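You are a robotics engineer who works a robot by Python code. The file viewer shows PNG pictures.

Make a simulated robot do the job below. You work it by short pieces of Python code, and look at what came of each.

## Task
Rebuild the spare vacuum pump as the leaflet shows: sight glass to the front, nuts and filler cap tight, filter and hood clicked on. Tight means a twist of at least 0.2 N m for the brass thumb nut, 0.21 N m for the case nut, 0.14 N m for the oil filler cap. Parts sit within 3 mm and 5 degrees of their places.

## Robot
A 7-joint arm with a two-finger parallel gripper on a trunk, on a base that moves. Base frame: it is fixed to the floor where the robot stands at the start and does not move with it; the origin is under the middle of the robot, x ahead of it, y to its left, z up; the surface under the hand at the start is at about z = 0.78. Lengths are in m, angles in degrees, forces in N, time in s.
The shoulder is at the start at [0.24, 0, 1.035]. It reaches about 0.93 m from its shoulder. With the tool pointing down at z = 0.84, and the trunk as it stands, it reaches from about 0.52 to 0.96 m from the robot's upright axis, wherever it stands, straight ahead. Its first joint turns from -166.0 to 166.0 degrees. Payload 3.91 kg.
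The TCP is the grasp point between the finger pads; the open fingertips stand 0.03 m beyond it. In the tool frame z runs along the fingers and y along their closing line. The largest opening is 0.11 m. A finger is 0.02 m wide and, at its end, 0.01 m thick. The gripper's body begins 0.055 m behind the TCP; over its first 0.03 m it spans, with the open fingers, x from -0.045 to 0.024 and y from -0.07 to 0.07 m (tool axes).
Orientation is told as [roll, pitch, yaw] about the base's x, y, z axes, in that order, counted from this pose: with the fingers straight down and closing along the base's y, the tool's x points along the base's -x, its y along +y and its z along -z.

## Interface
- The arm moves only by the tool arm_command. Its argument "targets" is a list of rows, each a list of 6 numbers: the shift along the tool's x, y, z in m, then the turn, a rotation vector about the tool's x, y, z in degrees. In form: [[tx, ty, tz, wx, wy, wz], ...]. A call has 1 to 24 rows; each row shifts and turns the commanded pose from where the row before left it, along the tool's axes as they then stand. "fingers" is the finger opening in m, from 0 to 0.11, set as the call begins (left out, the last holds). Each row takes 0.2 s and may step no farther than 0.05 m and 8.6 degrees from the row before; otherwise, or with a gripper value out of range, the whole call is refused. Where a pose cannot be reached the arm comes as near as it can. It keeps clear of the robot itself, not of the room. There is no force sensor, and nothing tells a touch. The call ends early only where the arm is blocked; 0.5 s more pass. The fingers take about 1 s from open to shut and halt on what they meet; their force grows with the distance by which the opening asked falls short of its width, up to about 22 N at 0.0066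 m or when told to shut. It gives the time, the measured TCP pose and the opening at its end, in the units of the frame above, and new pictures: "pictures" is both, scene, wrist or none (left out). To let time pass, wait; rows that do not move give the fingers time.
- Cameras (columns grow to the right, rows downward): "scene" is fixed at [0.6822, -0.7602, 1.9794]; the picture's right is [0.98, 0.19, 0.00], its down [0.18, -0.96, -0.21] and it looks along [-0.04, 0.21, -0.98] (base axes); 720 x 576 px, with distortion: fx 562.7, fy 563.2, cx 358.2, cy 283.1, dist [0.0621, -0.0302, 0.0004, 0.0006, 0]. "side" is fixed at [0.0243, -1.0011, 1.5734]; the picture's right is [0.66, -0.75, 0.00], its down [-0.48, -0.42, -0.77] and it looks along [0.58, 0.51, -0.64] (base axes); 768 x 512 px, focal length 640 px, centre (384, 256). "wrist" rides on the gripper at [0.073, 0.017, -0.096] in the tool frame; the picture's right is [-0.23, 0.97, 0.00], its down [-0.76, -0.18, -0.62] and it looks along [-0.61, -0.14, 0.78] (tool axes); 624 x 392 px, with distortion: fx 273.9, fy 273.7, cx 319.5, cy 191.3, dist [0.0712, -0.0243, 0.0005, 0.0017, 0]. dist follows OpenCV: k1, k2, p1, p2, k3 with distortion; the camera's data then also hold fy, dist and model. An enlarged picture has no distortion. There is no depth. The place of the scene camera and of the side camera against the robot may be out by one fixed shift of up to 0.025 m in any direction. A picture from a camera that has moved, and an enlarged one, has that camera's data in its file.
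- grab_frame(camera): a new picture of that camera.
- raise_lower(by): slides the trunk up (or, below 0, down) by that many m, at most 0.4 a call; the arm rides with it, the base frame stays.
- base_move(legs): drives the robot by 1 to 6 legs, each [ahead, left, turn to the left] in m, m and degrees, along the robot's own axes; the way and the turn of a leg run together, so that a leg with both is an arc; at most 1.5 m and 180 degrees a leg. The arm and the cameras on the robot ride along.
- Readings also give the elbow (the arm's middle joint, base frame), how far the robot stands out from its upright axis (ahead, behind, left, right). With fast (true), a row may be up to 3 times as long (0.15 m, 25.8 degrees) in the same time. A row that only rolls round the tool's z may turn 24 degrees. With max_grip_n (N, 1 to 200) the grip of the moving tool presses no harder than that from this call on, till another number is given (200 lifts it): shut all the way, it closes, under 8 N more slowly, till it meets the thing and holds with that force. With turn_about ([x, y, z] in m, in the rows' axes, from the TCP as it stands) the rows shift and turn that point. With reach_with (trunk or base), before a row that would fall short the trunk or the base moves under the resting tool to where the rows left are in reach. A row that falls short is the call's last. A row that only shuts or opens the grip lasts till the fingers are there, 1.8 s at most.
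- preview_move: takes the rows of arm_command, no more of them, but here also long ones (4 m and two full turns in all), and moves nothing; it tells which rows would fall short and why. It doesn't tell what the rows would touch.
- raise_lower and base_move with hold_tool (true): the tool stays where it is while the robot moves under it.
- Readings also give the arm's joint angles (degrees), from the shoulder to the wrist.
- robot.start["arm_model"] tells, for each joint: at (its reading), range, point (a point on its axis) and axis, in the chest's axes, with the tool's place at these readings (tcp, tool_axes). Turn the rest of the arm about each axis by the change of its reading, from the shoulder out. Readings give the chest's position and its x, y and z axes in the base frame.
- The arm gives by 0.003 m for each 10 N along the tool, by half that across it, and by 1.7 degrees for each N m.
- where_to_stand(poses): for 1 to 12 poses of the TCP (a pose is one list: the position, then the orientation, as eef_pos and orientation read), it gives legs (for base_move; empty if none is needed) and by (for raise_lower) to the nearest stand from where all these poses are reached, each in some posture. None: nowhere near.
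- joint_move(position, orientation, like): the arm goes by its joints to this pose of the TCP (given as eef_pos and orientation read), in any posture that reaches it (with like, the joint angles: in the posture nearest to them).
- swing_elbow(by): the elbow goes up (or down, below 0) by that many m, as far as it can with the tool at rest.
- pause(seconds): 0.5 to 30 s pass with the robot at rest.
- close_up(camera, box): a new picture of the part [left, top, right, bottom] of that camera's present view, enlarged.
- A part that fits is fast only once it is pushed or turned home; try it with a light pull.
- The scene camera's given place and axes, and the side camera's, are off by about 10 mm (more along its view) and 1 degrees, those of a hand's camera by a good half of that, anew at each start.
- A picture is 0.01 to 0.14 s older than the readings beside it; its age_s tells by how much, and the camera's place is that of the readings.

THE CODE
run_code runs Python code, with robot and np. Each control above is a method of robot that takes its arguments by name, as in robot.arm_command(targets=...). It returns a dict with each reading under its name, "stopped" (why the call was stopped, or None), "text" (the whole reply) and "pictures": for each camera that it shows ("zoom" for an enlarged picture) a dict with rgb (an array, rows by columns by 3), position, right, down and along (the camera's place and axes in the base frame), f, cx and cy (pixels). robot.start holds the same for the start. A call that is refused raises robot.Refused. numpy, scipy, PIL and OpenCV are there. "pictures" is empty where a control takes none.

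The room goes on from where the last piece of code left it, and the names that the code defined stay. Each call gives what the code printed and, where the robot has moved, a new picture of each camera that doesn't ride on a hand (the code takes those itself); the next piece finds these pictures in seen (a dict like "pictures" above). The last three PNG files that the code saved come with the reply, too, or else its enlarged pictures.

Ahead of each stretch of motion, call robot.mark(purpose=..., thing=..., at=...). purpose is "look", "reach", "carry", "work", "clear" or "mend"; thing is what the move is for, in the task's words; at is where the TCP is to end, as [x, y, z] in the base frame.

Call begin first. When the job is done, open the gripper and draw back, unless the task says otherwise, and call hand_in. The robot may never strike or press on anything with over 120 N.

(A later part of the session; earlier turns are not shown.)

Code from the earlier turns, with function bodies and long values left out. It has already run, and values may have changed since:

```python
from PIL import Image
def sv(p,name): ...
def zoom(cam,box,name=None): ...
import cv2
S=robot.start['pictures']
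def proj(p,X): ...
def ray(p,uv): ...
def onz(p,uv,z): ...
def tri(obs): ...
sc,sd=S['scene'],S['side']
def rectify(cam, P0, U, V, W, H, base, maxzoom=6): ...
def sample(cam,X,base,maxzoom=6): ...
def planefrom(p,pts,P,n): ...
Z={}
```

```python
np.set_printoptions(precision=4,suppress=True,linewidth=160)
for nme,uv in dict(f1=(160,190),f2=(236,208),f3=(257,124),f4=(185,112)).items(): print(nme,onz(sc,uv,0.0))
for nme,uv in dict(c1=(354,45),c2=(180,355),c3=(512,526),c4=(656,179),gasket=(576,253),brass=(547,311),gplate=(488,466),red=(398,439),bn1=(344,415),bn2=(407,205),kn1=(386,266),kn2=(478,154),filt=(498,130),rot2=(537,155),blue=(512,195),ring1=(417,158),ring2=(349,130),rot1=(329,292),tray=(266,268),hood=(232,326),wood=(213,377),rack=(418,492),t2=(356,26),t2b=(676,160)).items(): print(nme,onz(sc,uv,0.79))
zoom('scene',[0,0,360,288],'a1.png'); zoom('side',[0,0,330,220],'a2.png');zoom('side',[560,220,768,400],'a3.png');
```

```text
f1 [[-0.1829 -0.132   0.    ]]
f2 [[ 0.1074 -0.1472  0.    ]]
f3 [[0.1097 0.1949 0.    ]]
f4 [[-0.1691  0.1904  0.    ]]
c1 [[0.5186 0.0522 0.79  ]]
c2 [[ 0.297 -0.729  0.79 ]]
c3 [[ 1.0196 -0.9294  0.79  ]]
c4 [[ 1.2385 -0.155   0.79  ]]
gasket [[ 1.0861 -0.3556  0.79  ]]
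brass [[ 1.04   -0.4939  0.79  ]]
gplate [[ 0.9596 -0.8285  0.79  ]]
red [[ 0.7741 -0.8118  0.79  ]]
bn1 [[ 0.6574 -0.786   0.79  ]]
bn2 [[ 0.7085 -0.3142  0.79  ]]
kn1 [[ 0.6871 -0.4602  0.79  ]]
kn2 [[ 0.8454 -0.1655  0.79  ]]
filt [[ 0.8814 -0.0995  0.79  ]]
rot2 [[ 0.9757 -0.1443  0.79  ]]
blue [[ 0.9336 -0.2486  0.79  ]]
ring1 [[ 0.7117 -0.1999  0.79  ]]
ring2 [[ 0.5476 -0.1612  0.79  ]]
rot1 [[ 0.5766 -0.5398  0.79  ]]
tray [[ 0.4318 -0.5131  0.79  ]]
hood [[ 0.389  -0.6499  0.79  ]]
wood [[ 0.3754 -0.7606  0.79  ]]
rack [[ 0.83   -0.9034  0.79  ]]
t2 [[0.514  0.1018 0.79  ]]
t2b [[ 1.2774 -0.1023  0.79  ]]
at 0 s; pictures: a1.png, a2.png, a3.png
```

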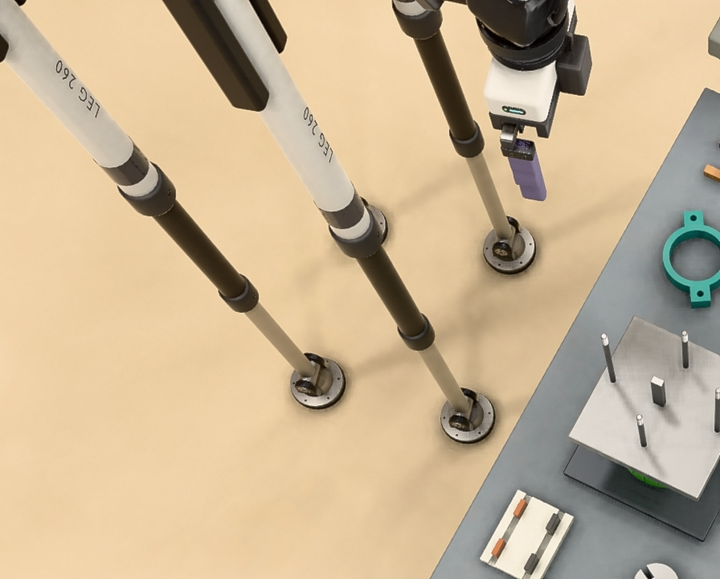

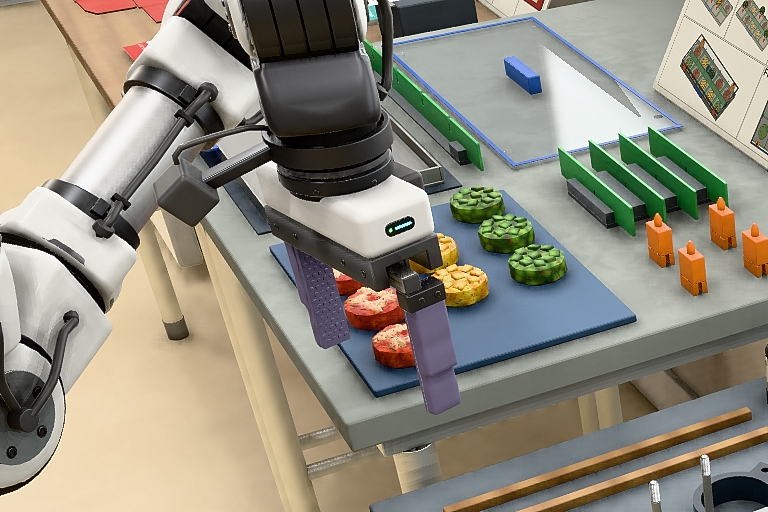

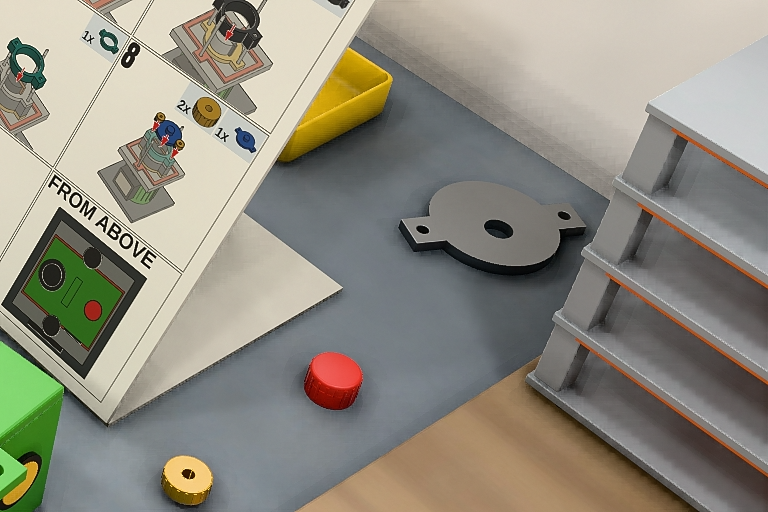

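```python
Z['w0_a']=zoom('wrist',[325,85,429,150],'a1.png')
Z['w0_b']=zoom('wrist',[280,170,400,245],'a2.png')
Z['w0_c']=zoom('wrist',[0,60,290,260],'a3.png')
print({k:v for k,v in Z['w0_a'].items() if k!='rgb'},Z['w0_a']['rgb'].shape)
print(robot.where_to_stand(poses=[[1.04,-0.494,0.815,0,0,0]]))
print(robot.where_to_stand(poses=[[1.04,-0.494,0.815,0,0,0],[0.57,-0.36,0.92,0,0,0]]))
print(robot.where_to_stand(poses=[[0.96,-0.83,0.815,0,0,0],[0.57,-0.36,0.95,0,0,0]]))
```

```text
{'position': array([ 0.3567, -0.1994,  1.1853]), 'right': array([0.2269, 0.9739, 0.0004]), 'down': array([ 0.7607, -0.1775,  0.6244]), 'along': array([ 0.6082, -0.1413, -0.7811]), 'f': 1647.4, 'cx': -29.1, 'cy': 633.8, 'age_s': 0.1} (388, 624, 3)
{'stopped': None, 'text': 'legs: [[0.225, -0.3, 0.0]]\nby: 0.0', 'legs': [[0.225, -0.3, 0.0]], 'by': 0.0, 'pictures': {}}
{'stopped': None, 'text': 'legs: [[0.225, -0.3, 0.0]]\nby: -0.2', 'legs': [[0.225, -0.3, 0.0]], 'by': -0.2, 'pictures': {}}
{'stopped': None, 'text': 'legs: [[0.075, -0.975, 0.0], [0.0, 0.0, 15.0]]\nby: 0.0', 'legs': [[0.075, -0.975, 0.0], [0.0, 0.0, 15.0]], 'by': 0.0, 'pictures': {}}
at 0 s; pictures: scene, side, a1.png, a2.png, a3.png
```

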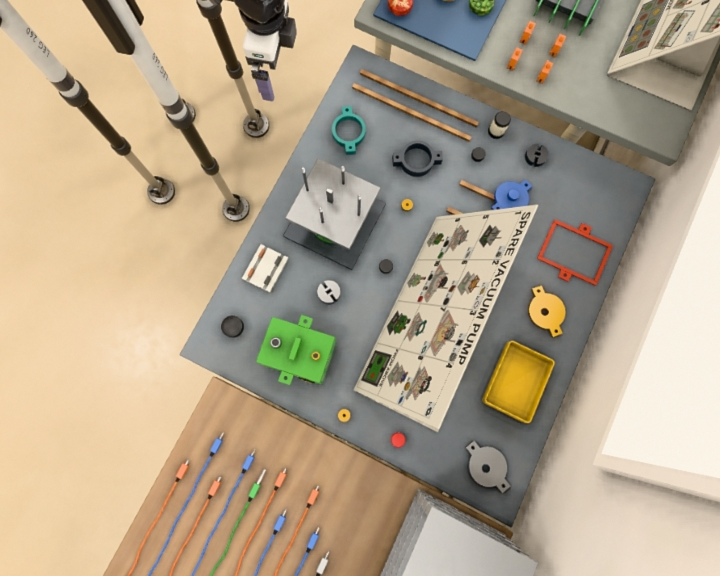

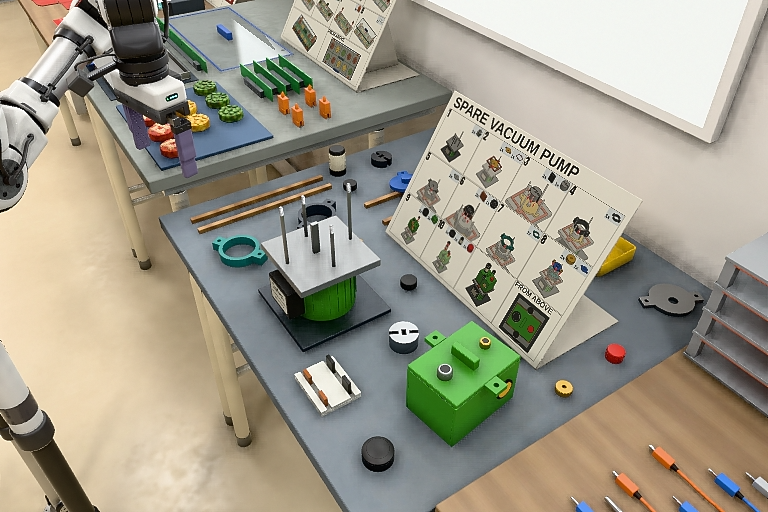

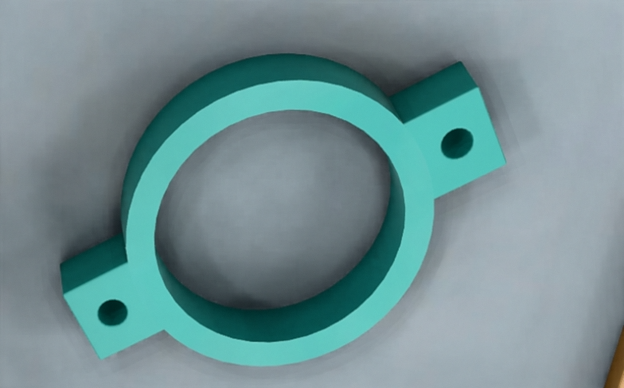

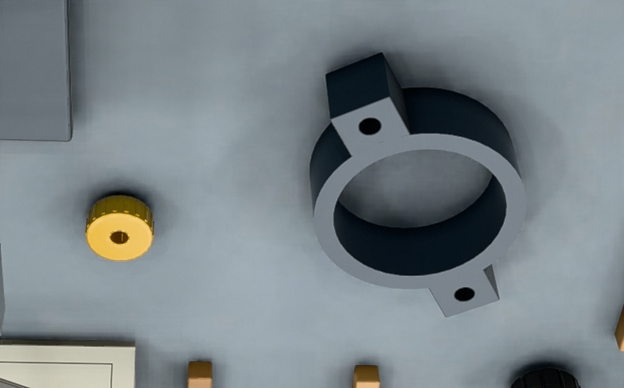

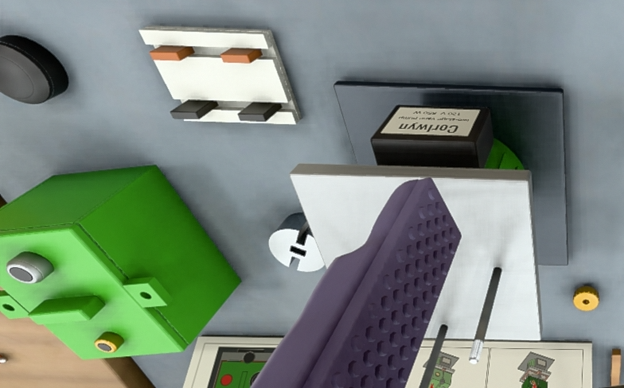

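```python
Z['f_sc']=zoom('scene',[205,20,325,116],'a1.png')
Z['f_sd']=zoom('side',[95,95,223,180],'a2.png')
Z['f_w1']=zoom('wrist',[160,135,264,200]); Z['f_w2']=zoom('wrist',[430,85,534,150])
Image.fromarray(np.hstack([Z['f_w1']['rgb'],Z['f_w2']['rgb']])).save('a3.png')
Z['sd_4']=zoom('side',[590,270,718,370],'a4.png')
Image.fromarray(np.hstack([Z['f_w1']['rgb'],Z['f_w2']['rgb']])).save('a3.png')
sv(Z['f_sd'],'a2.png'); sv(Z['f_sc'],'a1.png')
```

```text
at 0 s; pictures: a3.png, a2.png, a1.png
```

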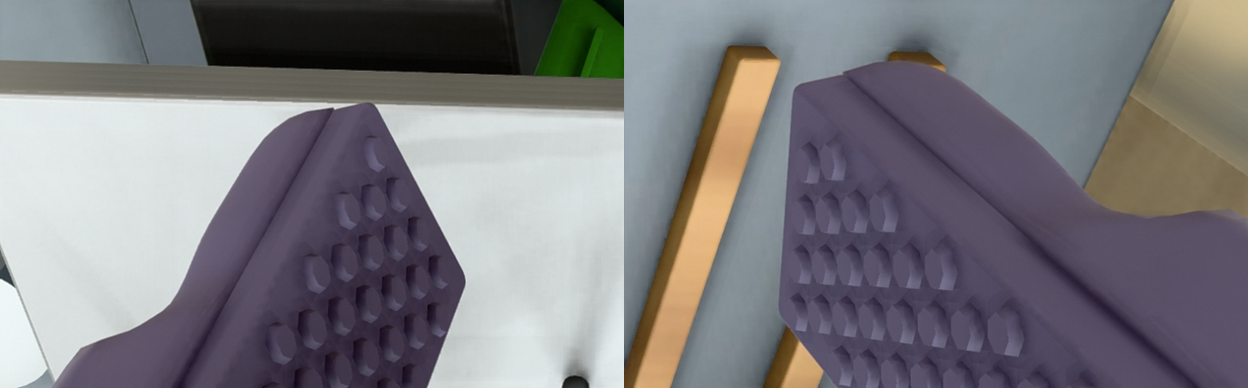

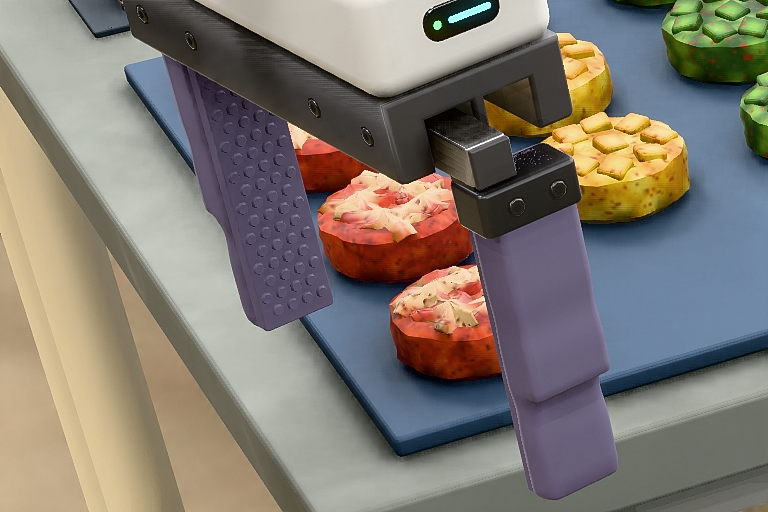

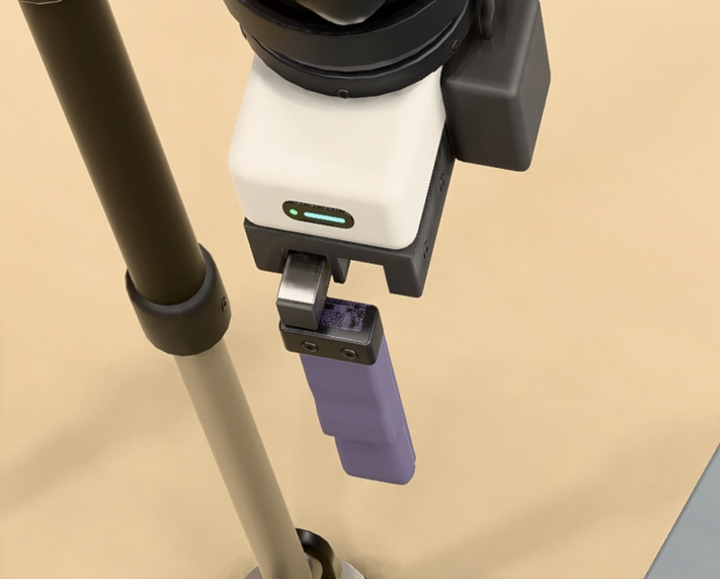

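View /workdir/runs/start0/a4.png

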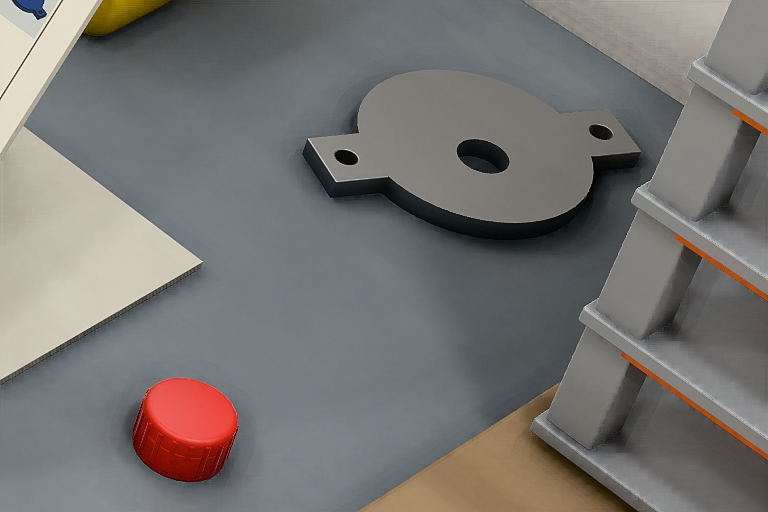

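```python
from scipy.spatial.transform import Rotation as Ro
from scipy.optimize import least_squares
from scipy.ndimage import map_coordinates, gaussian_filter
def camid(p):
    if np.allclose(p['position'],sc['position'],atol=1e-3): return 'scene'
    if np.allclose(p['position'],sd['position'],atol=1e-3): return 'side'
    return 'wrist'
def orth(M):
    u,_,vt=np.linalg.svd(M); return u@vt
CAL={'scene':np.zeros(6),'side':np.zeros(6),'wrist':np.zeros(6)}
def C(p,cal=None,extra=None):
    if p.get('corr'): return p
    if 'id' not in p: p['id']=camid(p); p['R0']=orth(np.stack([p['right'],p['down'],p['along']],1))
    c=(cal or CAL)[p['id']]
    R=p['R0']@Ro.from_rotvec(c[3:]).as_matrix(); pos=p['position']+p['R0']@c[:3]
    if extra is not None:
        R=Ro.from_rotvec(extra[3:]).as_matrix()@R; pos=pos+extra[:3]
    q=dict(p); q.update(position=pos,right=R[:,0],down=R[:,1],along=R[:,2],corr=True); return q
R0T=np.diag([-1.,1,-1])
def Rtool(o): return Ro.from_euler('xyz',o,degrees=True).as_matrix()@R0T
Rt0=orth(np.array(robot.start['arm_model']['tool_axes']).T); pt0=np.array(robot.start['eef_pos'])
w0=S['wrist']; Rw0=orth(np.stack([w0['right'],w0['down'],w0['along']],1))
print('mount',Rt0.T@(w0['position']-pt0),'\n',(Rt0.T@Rw0).T)
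OB={
'tFL':[('sc_base',(199,42)),('sd_base2',(192,146))],'tLS':[('sc_base',(399,35)),('sd_base2',(303,90))],
'tBL':[('sc_base',(484,177)),('sd_base2',(531,29))],'tRS':[('sc_base',(287,243)),('sd_base2',(446,237))],
'sh':[('sc_base',(331,153.5)),('sd_base2',(360,227))],
'te1':[('sc_2',(149.5,84)),('w0_a',(457,143)),('sd_base',(98.5,190))],'te2':[('sc_2',(168.5,290.5)),('w0_a',(112.5,312.5)),('sd_base2',(86,380.5))],
'bk1':[('sc_2',(427.5,343.5)),('w0_b',(370,126))],'bk2':[('sc_2',(655,335)),('w0_b',(464.5,294)),('sd_3',(143,402.5))],
'lug1':[('sc_6',(430,76)),('sd_2',(256.5,82.5)),('w0_c',(146,295))],'lug2':[('sc_6',(339,338.5)),('sd_2',(440.5,226.5)),('w0_c',(10,308))],
'sp1':[('sc_6',(291,173)),('sd_2',(286.5,175.5)),('w0_c',(21,271))],'sp2':[('sc_6',(478,235.5)),('sd_2',(407.5,92)),('w0_c',(105,346))],
'bn1':[('sc_6',(611,511.5)),('sd_2',(645,231))],
'gp1':[('sc_5',(477.5,246.5)),('sd_4',(346.5,157))],'gp2':[('sc_5',(632,439)),('sd_4',(600.5,132))],'gp0':[('sc_5',(542.5,353)),('sd_4',(483,156))],
'bl':[('sc_3',(415.5,385)),('sd_3',(586,228))],'r2':[('sc_3',(469.5,235)),('sd_3',(457.5,126.5))],'fi':[('sc_3',(303,64)),('sd_3',(192,82))],
'r1':[('sc_1',(584.5,290.5)),('sd_1',(588,103)),('w0_c',(298,251))],
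}
FT=[('f_w1',(373,100),(.01,-.055,.03),1),('f_w1',(467,281),(-.01,-.055,.03),1),('f_w2',(169,84),(.01,.055,.03),1),('f_w2',(154,316),(-.01,.055,.03),1),
('f_sd',(267,331),(.01,.055,.03),1),('f_sd',(333,302),(-.01,.055,.03),1),('f_sd',(545,503),(.01,-.065,.03),.5),('f_sd',(620,467),(-.01,-.065,.03),.5),('f_sc',(345,476),(.01,-.065,.03),.5),('f_sc',(411,486),(-.01,-.065,.03),.5)]
names=list(OB); X0=np.array([tri([(Z[a],b) for a,b in OB[k]])[0] for k in names])
def resid(x,show=False):
    cal={'scene':x[:6],'side':x[6:12],'wrist':x[12:18]}; P=dict(zip(names,x[18:].reshape(-1,3))); r=[]
    cc={k:C(Z[k],cal) for k in Z}
    for k in names:
        for a,b in OB[k]:
            e=proj(cc[a],P[k])[0]-np.array(b)-.5; r+=list(e)
            if show and np.abs(e).max()>1: print(k,a,e)
    for a,b,t,w in FT:
        q=cc[a]; X=pt0+Rt0@np.array(t); e=(proj(q,X)[0]-np.array(b)-.5)*np.linalg.norm(X-q['position'])/q['f']*1000; r+=list(e*w/0.7)
        if show: print(a,e)
    for a,b in [('tFL','tBL'),('tLS','tRS'),('te1','te2'),('bk1','bk2'),('lug1','lug2'),('gp1','gp2'),('gp1','gp0')]: r.append((P[a][2]-P[b][2])/0.0003)
    for k,s in (('scene',1),('side',1),('wrist',.55)):
        r+=list(cal[k][:3]/(0.015*s if s==1 else .005))+list(cal[k][3:]/np.radians(s))
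    return np.array(r)
sol=least_squares(resid,np.r_[np.zeros(18),X0.ravel()],loss='soft_l1',x_scale=0.01)
resid(sol.x,True); x=sol.x
CAL={'scene':x[:6],'side':x[6:12],'wrist':x[12:18]}; PT=dict(zip(names,x[18:].reshape(-1,3)))
for k in CAL: print(k,CAL[k][:3]*1000,np.degrees(CAL[k][3:]))
for k in PT: print(k,PT[k])
for a,b in [('tFL','tBL'),('tLS','tRS'),('te1','te2'),('bk1','bk2'),('lug1','lug2'),('gp1','gp2')]: print(a,np.linalg.norm(PT[a]-PT[b]))
```

```text
mount [ 0.0729  0.0185 -0.0973] 
 [[-0.2262  0.9741 -0.0004]
 [-0.7613 -0.1771 -0.6237]
 [-0.6077 -0.1408  0.7816]]
lug2 w0_c [-0.1291 -1.5257]
sp1 w0_c [0.1121 2.9965]
f_w1 [ 0.0444 -0.3868]
f_w1 [0.4245 0.0757]
f_w2 [-0.215  -0.0895]
f_w2 [-0.2638  0.4494]
f_sd [-0.5004  0.0058]
f_sd [ 0.3771 -0.2746]
f_sd [1.1842 0.24  ]
f_sd [-0.0127  0.6945]
f_sc [-0.6082 -0.7372]
f_sc [-0.5544 -0.1685]
scene [-4.3918  5.6669  0.8031] [-0.3984  0.334  -0.1601]
side [-3.5138 12.9448 15.3219] [ 0.1754  0.1624 -0.2351]
wrist [-8.5305  1.5354 11.0165] [-0.1324 -0.4324  0.249 ]
tFL [ 0.5078 -0.375   1.0057]
tLS [ 0.5759 -0.3469  0.9781]
tBL [ 0.6192 -0.4062  1.0057]
tRS [ 0.551  -0.4351  0.9781]
sh [ 0.5575 -0.3896  0.9557]
te1 [ 0.5402 -0.1341  0.7978]
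te2 [ 0.5652 -0.2222  0.7977]
bk1 [ 0.6725 -0.2285  0.8055]
bk2 [ 0.7616 -0.2074  0.8055]
lug1 [ 0.5549 -0.6351  0.8731]
lug2 [ 0.5403 -0.7498  0.8731]
sp1 [ 0.5079 -0.6873  0.8869]
sp2 [ 0.5892 -0.6977  0.8833]
bn1 [ 0.6638 -0.7995  0.7953]
gp1 [ 0.9312 -0.812   0.7892]
gp2 [ 1.0008 -0.872   0.7891]
gp0 [ 0.9621 -0.8467  0.7892]
bl [ 0.9657 -0.2331  0.7894]
r2 [ 0.9791 -0.1582  0.7969]
fi [ 0.8838 -0.1126  0.8401]
r1 [ 0.5829 -0.5551  0.8065]
tFL 0.11575831880688443
tLS 0.09164325417130974
te1 0.09155593038155514
bk1 0.09152885719999265
lug1 0.11565910396569973
gp1 0.09180792217763428
at 0 s; pictures: none, as the robot has not moved
```

```python
def Rz(a): return Ro.from_euler('z',a,degrees=True).as_matrix()
def circ(c,r,n=48,a0=0,a1=360):
    t=np.radians(a0+(a1-a0)*(np.arange(n)+.5)/n); c=np.asarray(c,float)
    return c+r*np.stack([np.cos(t),np.sin(t),0*t],1), np.stack([-np.sin(t),np.cos(t),0*t],1)
def seg(a,b,n=10,m=0.1):
    a=np.asarray(a,float); b=np.asarray(b,float); t=np.linspace(m,1-m,n)[:,None]
    return a+(b-a)*t, np.tile((b-a)/np.linalg.norm(b-a),(n,1))
def rect(c,hx,hy,n=8,m=0.12):
    c=np.asarray(c,float); k=[c+[hx,hy,0],c+[-hx,hy,0],c+[-hx,-hy,0],c+[hx,-hy,0]]
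    return [seg(k[i],k[(i+1)%4],n,m) for i in range(4)]
def sil(c,r,z0,z1,cp,n=10):
    c=np.asarray(c,float)[:2]; d=cp[:2]-c; L=np.linalg.norm(d); d=d/L; e=np.array([-d[1],d[0]]); s=min(r/L,.99); out=[]
    for sg in (1,-1):
        q=c+r*(s*d+sg*np.sqrt(1-s*s)*e); out.append(seg([*q,z0],[*q,z1],n,0.0))
    return out
def arc_near(c,r,cp,n=20,half=75,far=False):
    d=cp[:2]-np.asarray(c)[:2]; a=np.degrees(np.arctan2(d[1],d[0]))+(180 if far else 0); return circ(c,r,n,a-half,a+half)
def place(E,R,t): return [(P@R.T+t,T@R.T) for P,T in E]
def cat(E): return np.vstack([e[0] for e in E]),np.vstack([e[1] for e in E])
def gimg(p):
    return np.asarray(p['rgb']).astype(np.float32)
def edgefind(q,P,T,rad,img=None):
    img=gimg(q) if img is None else img
    uv=proj(q,P); t=proj(q,P+T*1e-4)-uv; t/=np.linalg.norm(t,axis=1,keepdims=True)+1e-12; nr=np.stack([-t[:,1],t[:,0]],1)
    s=np.arange(-rad-2,rad+2.01,.5); H,W=img.shape[:2]; prof=0
    for o in (-1.5,0,1.5):
        g=uv[:,None,:]+nr[:,None,:]*s[None,:,None]+t[:,None,:]*o-.5
        prof=prof+np.stack([map_coordinates(img[:,:,c],[g[...,1],g[...,0]],order=1,mode='nearest') for c in range(3)],-1)/3
    from scipy.ndimage import gaussian_filter1d
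    gr=np.linalg.norm(gaussian_filter1d(prof,1.4,axis=1,order=1),axis=2)*2
    pk=np.zeros_like(gr); pk[:,1:-1]=(gr[:,1:-1]>=gr[:,:-2])&(gr[:,1:-1]>=gr[:,2:]); pk[:,:4]=0; pk[:,-4:]=0
    scv=pk*np.sqrt(gr)*np.exp(-.5*(s/(rad*.8))**2); i=np.clip(scv.argmax(1),1,len(s)-2); k=np.arange(len(P))
    a,b,c=gr[k,i-1],gr[k,i],gr[k,i+1]; off=s[i]+.5*np.clip(.5*(a-c)/(a-2*b+c-1e-9),-1,1)
    ok=(uv[:,0]>rad+3)&(uv[:,0]<W-rad-3)&(uv[:,1]>rad+3)&(uv[:,1]<H-rad-3)&(scv.max(1)>0)&(((P-q['position'])@q['along'])>0)
    w=ok*np.clip((b-2.5)/8,0,1)
    return uv+nr*off[:,None],nr,w
def efit(model,x0,pics,free=None,rads=(8,5,3,2),prior=None,camf=None,verbose=True):
    # model(d,cam)->list of edges ; x0 dict ; free list of keys ; prior {key:sigma}
    d=dict(x0); free=list(free or d); imgs=[gimg(p) for p in pics]; camf=camf or (lambda p,d:C(p))
    scl=np.array([1. if k.startswith(('yaw','ang','rx','ry','rz')) else 1e-3 for k in free])
    for rad in rads:
        M=[]
        for p,im_ in zip(pics,imgs):
            q=camf(p,d); P,T=cat(model(d,q)); M.append(edgefind(q,P,T,rad,im_))
        def rs(v):
            e=dict(d); e.update(zip(free,v*scl)); r=[]
            for p,(m,nr,w) in zip(pics,M):
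                q=camf(p,e); P,T=cat(model(e,q)); r.append(w*((proj(q,P)-m)*nr).sum(1))
            if prior: r.append(np.array([(e[k]-x0[k])/s*.3 for k,s in prior.items()]))
            r.append(np.array([(e[k]-d[k])/s*1e-3 for k,s in zip(free,scl)]))
            return np.concatenate(r)
        so=least_squares(rs,np.array([d[k] for k in free])/scl,loss='cauchy',f_scale=max(.5,rad/5))
        d.update(zip(free,map(float,so.x*scl)))
    if verbose:
        r=rs(so.x); i=0; info=[]
        for m,nr,w in M:
            rr=r[i:i+len(w)][w>.5]; i+=len(w); info.append((len(rr),round(float(np.median(np.abs(rr))),2) if len(rr) else None))
        print('fit',info,{k:round(d[k],2 if s==1 else 5) for k,s in zip(free,scl)})
    return d
def overlay(p,E,col=(255,0,255),up=1,crop=False,pad=25):
    q=C(p); im_=np.ascontiguousarray(p['rgb']).copy()
    if callable(E): E=E(q)
    uv=proj(q,cat(E)[0]) if len(E) else np.zeros((0,2))
    if crop and len(uv):
        a=np.clip(np.floor(uv.min(0)-pad),0,None).astype(int); b=np.minimum(np.ceil(uv.max(0)+pad),im_.shape[1::-1]).astype(int)
        if (b-a).min()>10: im_=im_[a[1]:b[1],a[0]:b[0]].copy(); uv=uv-a
        up=min(5,crop/max(im_.shape[:2])) if crop is not True else up
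    if up!=1: im_=cv2.resize(im_,None,fx=up,fy=up,interpolation=cv2.INTER_CUBIC)
    for u,v in uv:
        if abs(u)<1e4 and abs(v)<1e4: cv2.circle(im_,(int((u*up-.5)*16),int((v*up-.5)*16)),14,col,-1,cv2.LINE_AA,4)
    return im_
def sheet(ims,name,cols=2):
    rows=[ims[i:i+cols] for i in range(0,len(ims),cols)]; R=[]
    for r in rows:
        h=max(i.shape[0] for i in r); R.append(np.hstack([np.pad(i,((0,h-i.shape[0]),(0,4),(0,0))) for i in r]))
    w=max(i.shape[1] for i in R); Image.fromarray(np.vstack([np.pad(i,((0,4),(0,w-i.shape[1]),(0,0))) for i in R])).save(name)
FULL={'scene':sc,'side':sd,'wrist':w0}
def look(cam,X,size=None,full=None):
    # enlarged picture of the place X (size: the span in m that must fit)
    if cam=='wrist' and full is None: full=robot.grab_frame(camera='wrist')['pictures']['wrist']
    f=C(full or FULL[cam]); h,w=f['rgb'].shape[:2]; X=np.asarray(X,float); u,v=proj(f,X)[0]
    bh=h/6
    if size: bh=min(h,max(bh,size*f['f']/np.linalg.norm(X-f['position'])))
    bw=bh*w/h; u=np.clip(u,bw/2,w-bw/2); v=np.clip(v,bh/2,h-bh/2)
    return zoom(cam,[float(u-bw/2),float(v-bh/2),float(u+bw/2),float(v+bh/2)])
# pump frame: origin between the studs on the plate, +x to the back (long studs), +y to the left (short studs)
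def m_base(d,q):
    R=Rz(d['yaw']); t=np.array([d['x'],d['y'],0]); cp=R.T@(q['position']-t); z=d['z']; E=[]
    for c,h in (((d['L'],0),d['hL']),((-d['L'],0),d['hL']),((0,d['S']),d['hS']),((0,-d['S']),d['hS'])):
        E+=sil(c,d['r'],z+.006,h-.018,cp,14); E.append(arc_near([*c,z],d['r'],cp,6,55)); E.append(arc_near([*c,h],d['rt'],cp,8,80,far=True))
    Rs=Rz(d['angs']); cs_=np.array([d['sx'],d['sy'],0]); c2=Rs.T@(cp-cs_); F=rect([0,0,d['hs']],d['a'],d['b'],5,.2)
    sx,sy=np.sign(c2[0]),np.sign(c2[1])
    for k in ((sx,-sy),(-sx,sy)): F.append(seg([k[0]*d['a'],k[1]*d['b'],z],[k[0]*d['a'],k[1]*d['b'],d['hs']],12))
    E+=place(F,Rs,cs_)
    return place(E,R,t)
pb=(PT['tFL']+PT['tBL']+PT['tLS']+PT['tRS'])/4
zb=tri([(C(Z['sc_base']),(297,312)),(C(Z['sd_base2']),(458,442))]); print(zb)
B=dict(x=pb[0],y=pb[1],yaw=-15.7,z=zb[0][2],L=.0579,S=.0458,hL=1.0057,hS=.9781,r=.003,rt=.002,angs=0,sx=-.006,sy=0,hs=.9557,a=.006,b=.004)
pp=[look('scene',[.563,-.39,.94]),look('side',[.563,-.39,.95],.17)]
B=efit(m_base,B,pp,rads=(5,3,2,2))
sheet([overlay(p,lambda q:m_base(B,q),crop=800) for p in pp],'a1.png')
```

```text
(array([ 0.5502, -0.4359,  0.8989]), array([0.0001, 0.0001]))
fit [(212, 0.23), (212, 0.13)] {'x': 0.56296, 'y': -0.3912, 'yaw': -15.64, 'z': 0.89814, 'L': 0.05786, 'S': 0.04582, 'hL': 1.00616, 'hS': 0.97841, 'r': 0.0029, 'rt': 0.00212, 'angs': 1.49, 'sx': -0.00599, 'sy': -0.0, 'hs': 0.95568, 'a': 0.00567, 'b': 0.00317}
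at 0 s; pictures: a1.png
```

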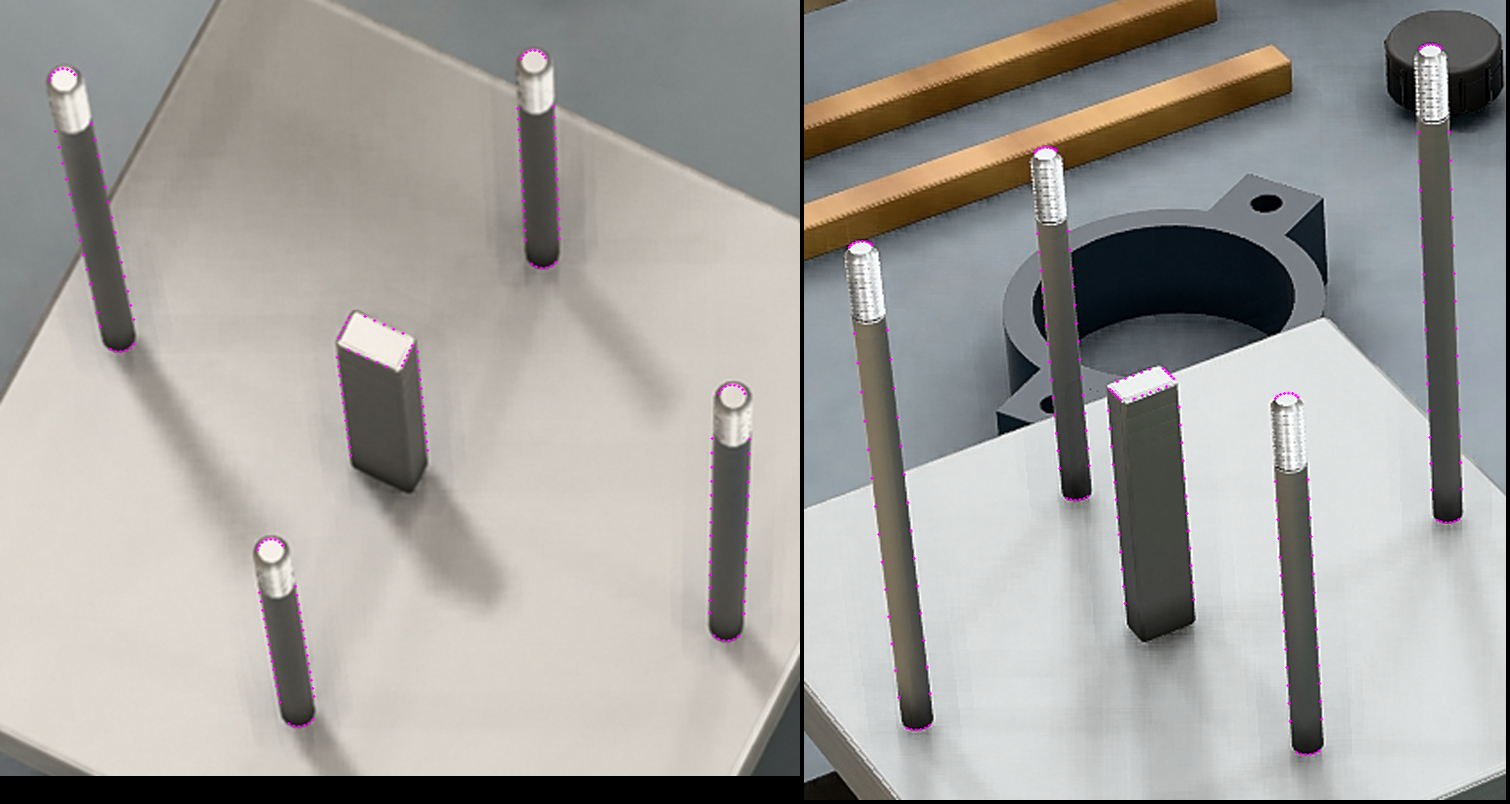

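```python
def pose_of(d):
    R=Ro.from_euler('xyz',[d.get('rx',0),d.get('ry',0),0],degrees=True).as_matrix()@Rz(d['yaw']); return R,np.array([d['x'],d['y'],d['z']])
def ears(d,z):
    E=[]
    for s in (1,-1):
        E.append(circ([0,s*d['S'],z],d['rh'],16))
        E.append(seg([-d['ew'],s*d['eL'],z],[d['ew'],s*d['eL'],z],7))
        for k in (1,-1): E.append(seg([k*d['ew'],s*(d['Ro']+.001),z],[k*d['ew'],s*d['eL'],z],7))
    return E
def m_ring(d,q):   # origin: centre of the top face
    R,t=pose_of(d); cp=R.T@(q['position']-t)
    E=ears(d,0)+[circ([d.get('ox',0),0,0],d['Ro'],24,-70,70),circ([d.get('ox',0),0,0],d['Ro'],24,110,250)]
    if d.get('Ri'): E.append(circ([d['ix'],0,0],d['Ri'],40 if d['Ri']>.02 else 24)); 
    if d.get('Ri',0)>.02: E.append(arc_near([d['ix'],0,-d['h']],d['Ri'],cp,12,45,far=True))
    E.append(arc_near([0,0,-d['h']],d['Ro'],cp,16,60))
    if d.get('rk'): E.append(circ([0,0,d['hk']],d['rk'],24))
    return place(E,R,t)
def ang(v): return float(np.degrees(np.arctan2(v[1],v[0])))
def from2(a,b):
    c=(a+b)/2; return dict(x=c[0],y=c[1],z=c[2],yaw=ang(a-b)-90)
RB=dict(S=.0458,rh=.0035,ew=.009,eL=.054,Ro=.036,ox=0,Ri=.029,ix=0,h=.017)
P={}
ims=[]
d={**RB,**from2(PT['te1'],PT['te2'])}; pp=[look(c,[d['x'],d['y'],d['z']]) for c in ('scene','side','wrist')]
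P['teal']=efit(m_ring,d,pp,rads=(10,6,3,2)); ims+=[overlay(p,lambda q:m_ring(P['teal'],q),crop=500) for p in pp]
d={**RB,**from2(PT['bk2'],PT['bk1']),'h':.024}; pp=[look(c,[d['x'],d['y'],d['z']]) for c in ('scene','side','wrist')]
P['black']=efit(m_ring,d,pp,rads=(10,6,3,2)); ims+=[overlay(p,lambda q:m_ring(P['black'],q),crop=500) for p in pp]
d={**RB,**from2(PT['gp1'],PT['gp2']),'h':.007,'Ri':.0075,'ix':-.006}; pp=[look(c,[d['x'],d['y'],d['z']]) for c in ('scene','side')]
P['grey']=efit(m_ring,d,pp,rads=(10,6,3,2)); ims+=[overlay(p,lambda q:m_ring(P['grey'],q),crop=500) for p in pp]
sheet(ims,'a1.png',3)
```

```text
fit [(187, 0.27), (182, 0.15), (190, 0.2)] {'S': 0.04572, 'rh': 0.00376, 'ew': 0.01078, 'eL': 0.0545, 'Ro': 0.03772, 'ox': 8e-05, 'Ri': 0.03068, 'ix': 7e-05, 'h': 0.01785, 'x': 0.55243, 'y': -0.1782, 'z': 0.79803, 'yaw': 15.8}
fit [(185, 0.21), (130, 0.13), (172, 0.3)] {'S': 0.04577, 'rh': 0.00375, 'ew': 0.0108, 'eL': 0.05442, 'Ro': 0.03781, 'ox': -0.00011, 'Ri': 0.03072, 'ix': -9e-05, 'h': 0.02575, 'x': 0.71688, 'y': -0.2181, 'z': 0.80589, 'yaw': -76.74}
Traceback (most recent call last):
  File "code14", line 30, in <module>
    P['grey']=efit(m_ring,d,pp,rads=(10,6,3,2)); ims+=[overlay(p,lambda q:m_ring(P['grey'],q),crop=500) for p in pp]
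              ~~~~^^^^^^^^^^^^^^^^^^^^^^^^^^^^^
  File "code13", line 53, in efit
    so=least_squares(rs,np.array([d[k] for k in free])/scl,loss='cauchy',f_scale=max(.5,rad/5))
  File "code13", line 49, in rs
    q=camf(p,e); P,T=cat(model(e,q)); r.append(w*((proj(q,P)-m)*nr).sum(1))
                                                   ~~~~~~~~~^~
ValueError: operands could not be broadcast together with shapes (190,2) (162,2)
at 0 s; pictures: 052_zoom.png, 053_zoom.png, 054_zoom.png
```

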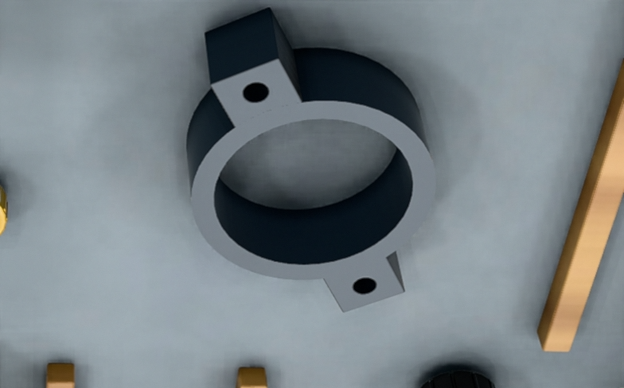

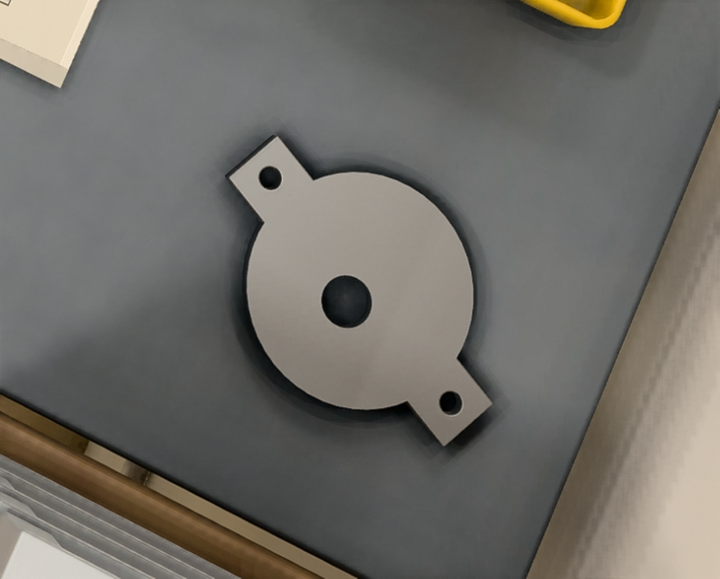

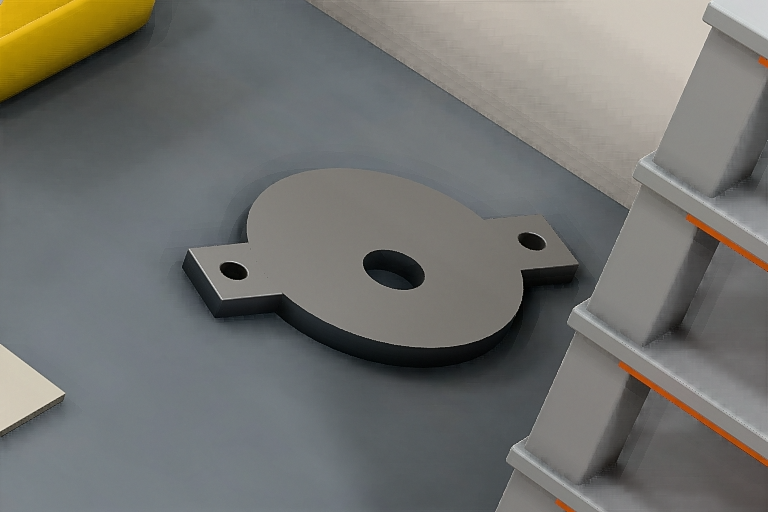

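```python
def m_ring(d,q):   # origin: centre of the top face
    R,t=pose_of(d); cp=R.T@(q['position']-t); k=d['kind']
    E=ears(d,0)+[circ([0,0,0],d['Ro'],24,-68,68),circ([0,0,0],d['Ro'],24,112,248)]
    if k=='ring': E+=[circ([0,0,0],d['Ri'],40),arc_near([0,0,-d['h']],d['Ri'],cp,12,45,far=True)]
    if k=='plate': E.append(circ([d['ix'],0,0],d['Ri'],24))
    E.append(arc_near([0,0,-d['h']],d['Ro'],cp,16,60))
    if k=='cover': E+=[circ([0,0,d['hk']],d['rk'],24),arc_near([0,0,0],d['rk'],cp,10,60)]
    return place(E,R,t)
P['teal']['kind']='ring'; P['black']['kind']='ring'
RB=dict(S=.04575,rh=.00375,ew=.0108,eL=.0545,Ro=.0378)
XY=['x','y','z','yaw']
d={**RB,**from2(PT['gp1'],PT['gp2']),'h':.007,'Ri':.008,'ix':-.006,'kind':'plate'}; pp=[look(c,[d['x'],d['y'],d['z']]) for c in ('scene','side')]
P['grey']=efit(m_ring,d,pp,free=XY+['h','Ri','ix','S','rh','Ro'],rads=(6,3,2)); ims+=[overlay(p,lambda q:m_ring(P['grey'],q),crop=500) for p in pp]
q=C(Z['sc_4']); a,b=onz(q,[(203,337.5),(280,516.5)],.789)
d={**P['grey'],**from2(a,b)}; pp=[look('scene',[d['x'],d['y'],d['z']])]
P['brass']=efit(m_ring,d,pp,free=['x','y','yaw','h','Ri','ix','S','rh','Ro'],rads=(6,3,2)); ims+=[overlay(p,lambda q:m_ring(P['brass'],q),crop=500) for p in pp]
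sheet(ims,'a1.png',3); ims=[]
q=C(Z['sc_3']); a,b=onz(q,[(415.5,385),(281,496)],.7894)
d={**RB,**from2(a,b),'h':.008,'hk':.014,'rk':.011,'kind':'cover'}; pp=[look(c,[d['x'],d['y'],d['z']]) for c in ('scene','side')]
P['blue']=efit(m_ring,d,pp,free=XY+['h','hk','rk'],rads=(8,6,3,2)); ims+=[overlay(p,lambda q:m_ring(P['blue'],q),crop=700) for p in pp]
def m_gask(d,q):
    R,t=pose_of(d); E=rect([0,0,0],d['a'],d['b'],12,.05)+rect([0,0,0],d['a']-d['w'],d['b']-d['w'],12,.05)
    for s in (1,-1):
        E.append(circ([s*d['L'],0,0],d['rh'],16)); E.append(seg([s*d['eL'],-d['ew'],0],[s*d['eL'],d['ew'],0],7))
        for k in (1,-1): E.append(seg([s*d['a'],k*d['ew'],0],[s*d['eL'],k*d['ew'],0],7))
    return place(E,R,t)
q=C(Z['sc_4']); a,b=onz(q,[(405.5,63),(319,267.5)],.784); c=(a+b)/2
d=dict(x=c[0],y=c[1],z=.784,yaw=ang(a-b),a=.048,b=.068,w=.008,L=.0579,rh=.00375,eL=.067,ew=.011); pp=[look('scene',c,.2)]
P['gasket']=efit(m_gask,d,pp,free=[k for k in d if k!='z'],rads=(8,6,3,2)); ims+=[overlay(p,lambda q:m_gask(P['gasket'],q),crop=700) for p in pp]
sheet(ims,'a2.png',2)
```

```text
fit [(152, 0.14), (159, 0.31)] {'x': 0.96574, 'y': -0.84197, 'z': 0.78939, 'yaw': 49.19, 'h': 0.00773, 'Ri': 0.00838, 'ix': -0.0059, 'S': 0.04589, 'rh': 0.00374, 'Ro': 0.03788}
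fit [(162, 0.12)] {'x': 1.04588, 'y': -0.50578, 'yaw': 30.54, 'h': 0.00781, 'Ri': 0.00835, 'ix': -0.00588, 'S': 0.04584, 'rh': 0.0038, 'Ro': 0.03788}
fit [(95, 0.83), (96, 0.7)] {'x': 0.93789, 'y': -0.26697, 'z': 0.78893, 'yaw': -39.2, 'h': 0.00603, 'hk': 0.01835, 'rk': 0.01092}
fit [(170, 0.11)] {'x': 1.09049, 'y': -0.36411, 'yaw': 74.66, 'a': 0.04956, 'b': 0.06754, 'w': 0.00763, 'L': 0.0577, 'rh': 0.00384, 'eL': 0.06754, 'ew': 0.01182}
at 0 s; pictures: a1.png, a2.png
```

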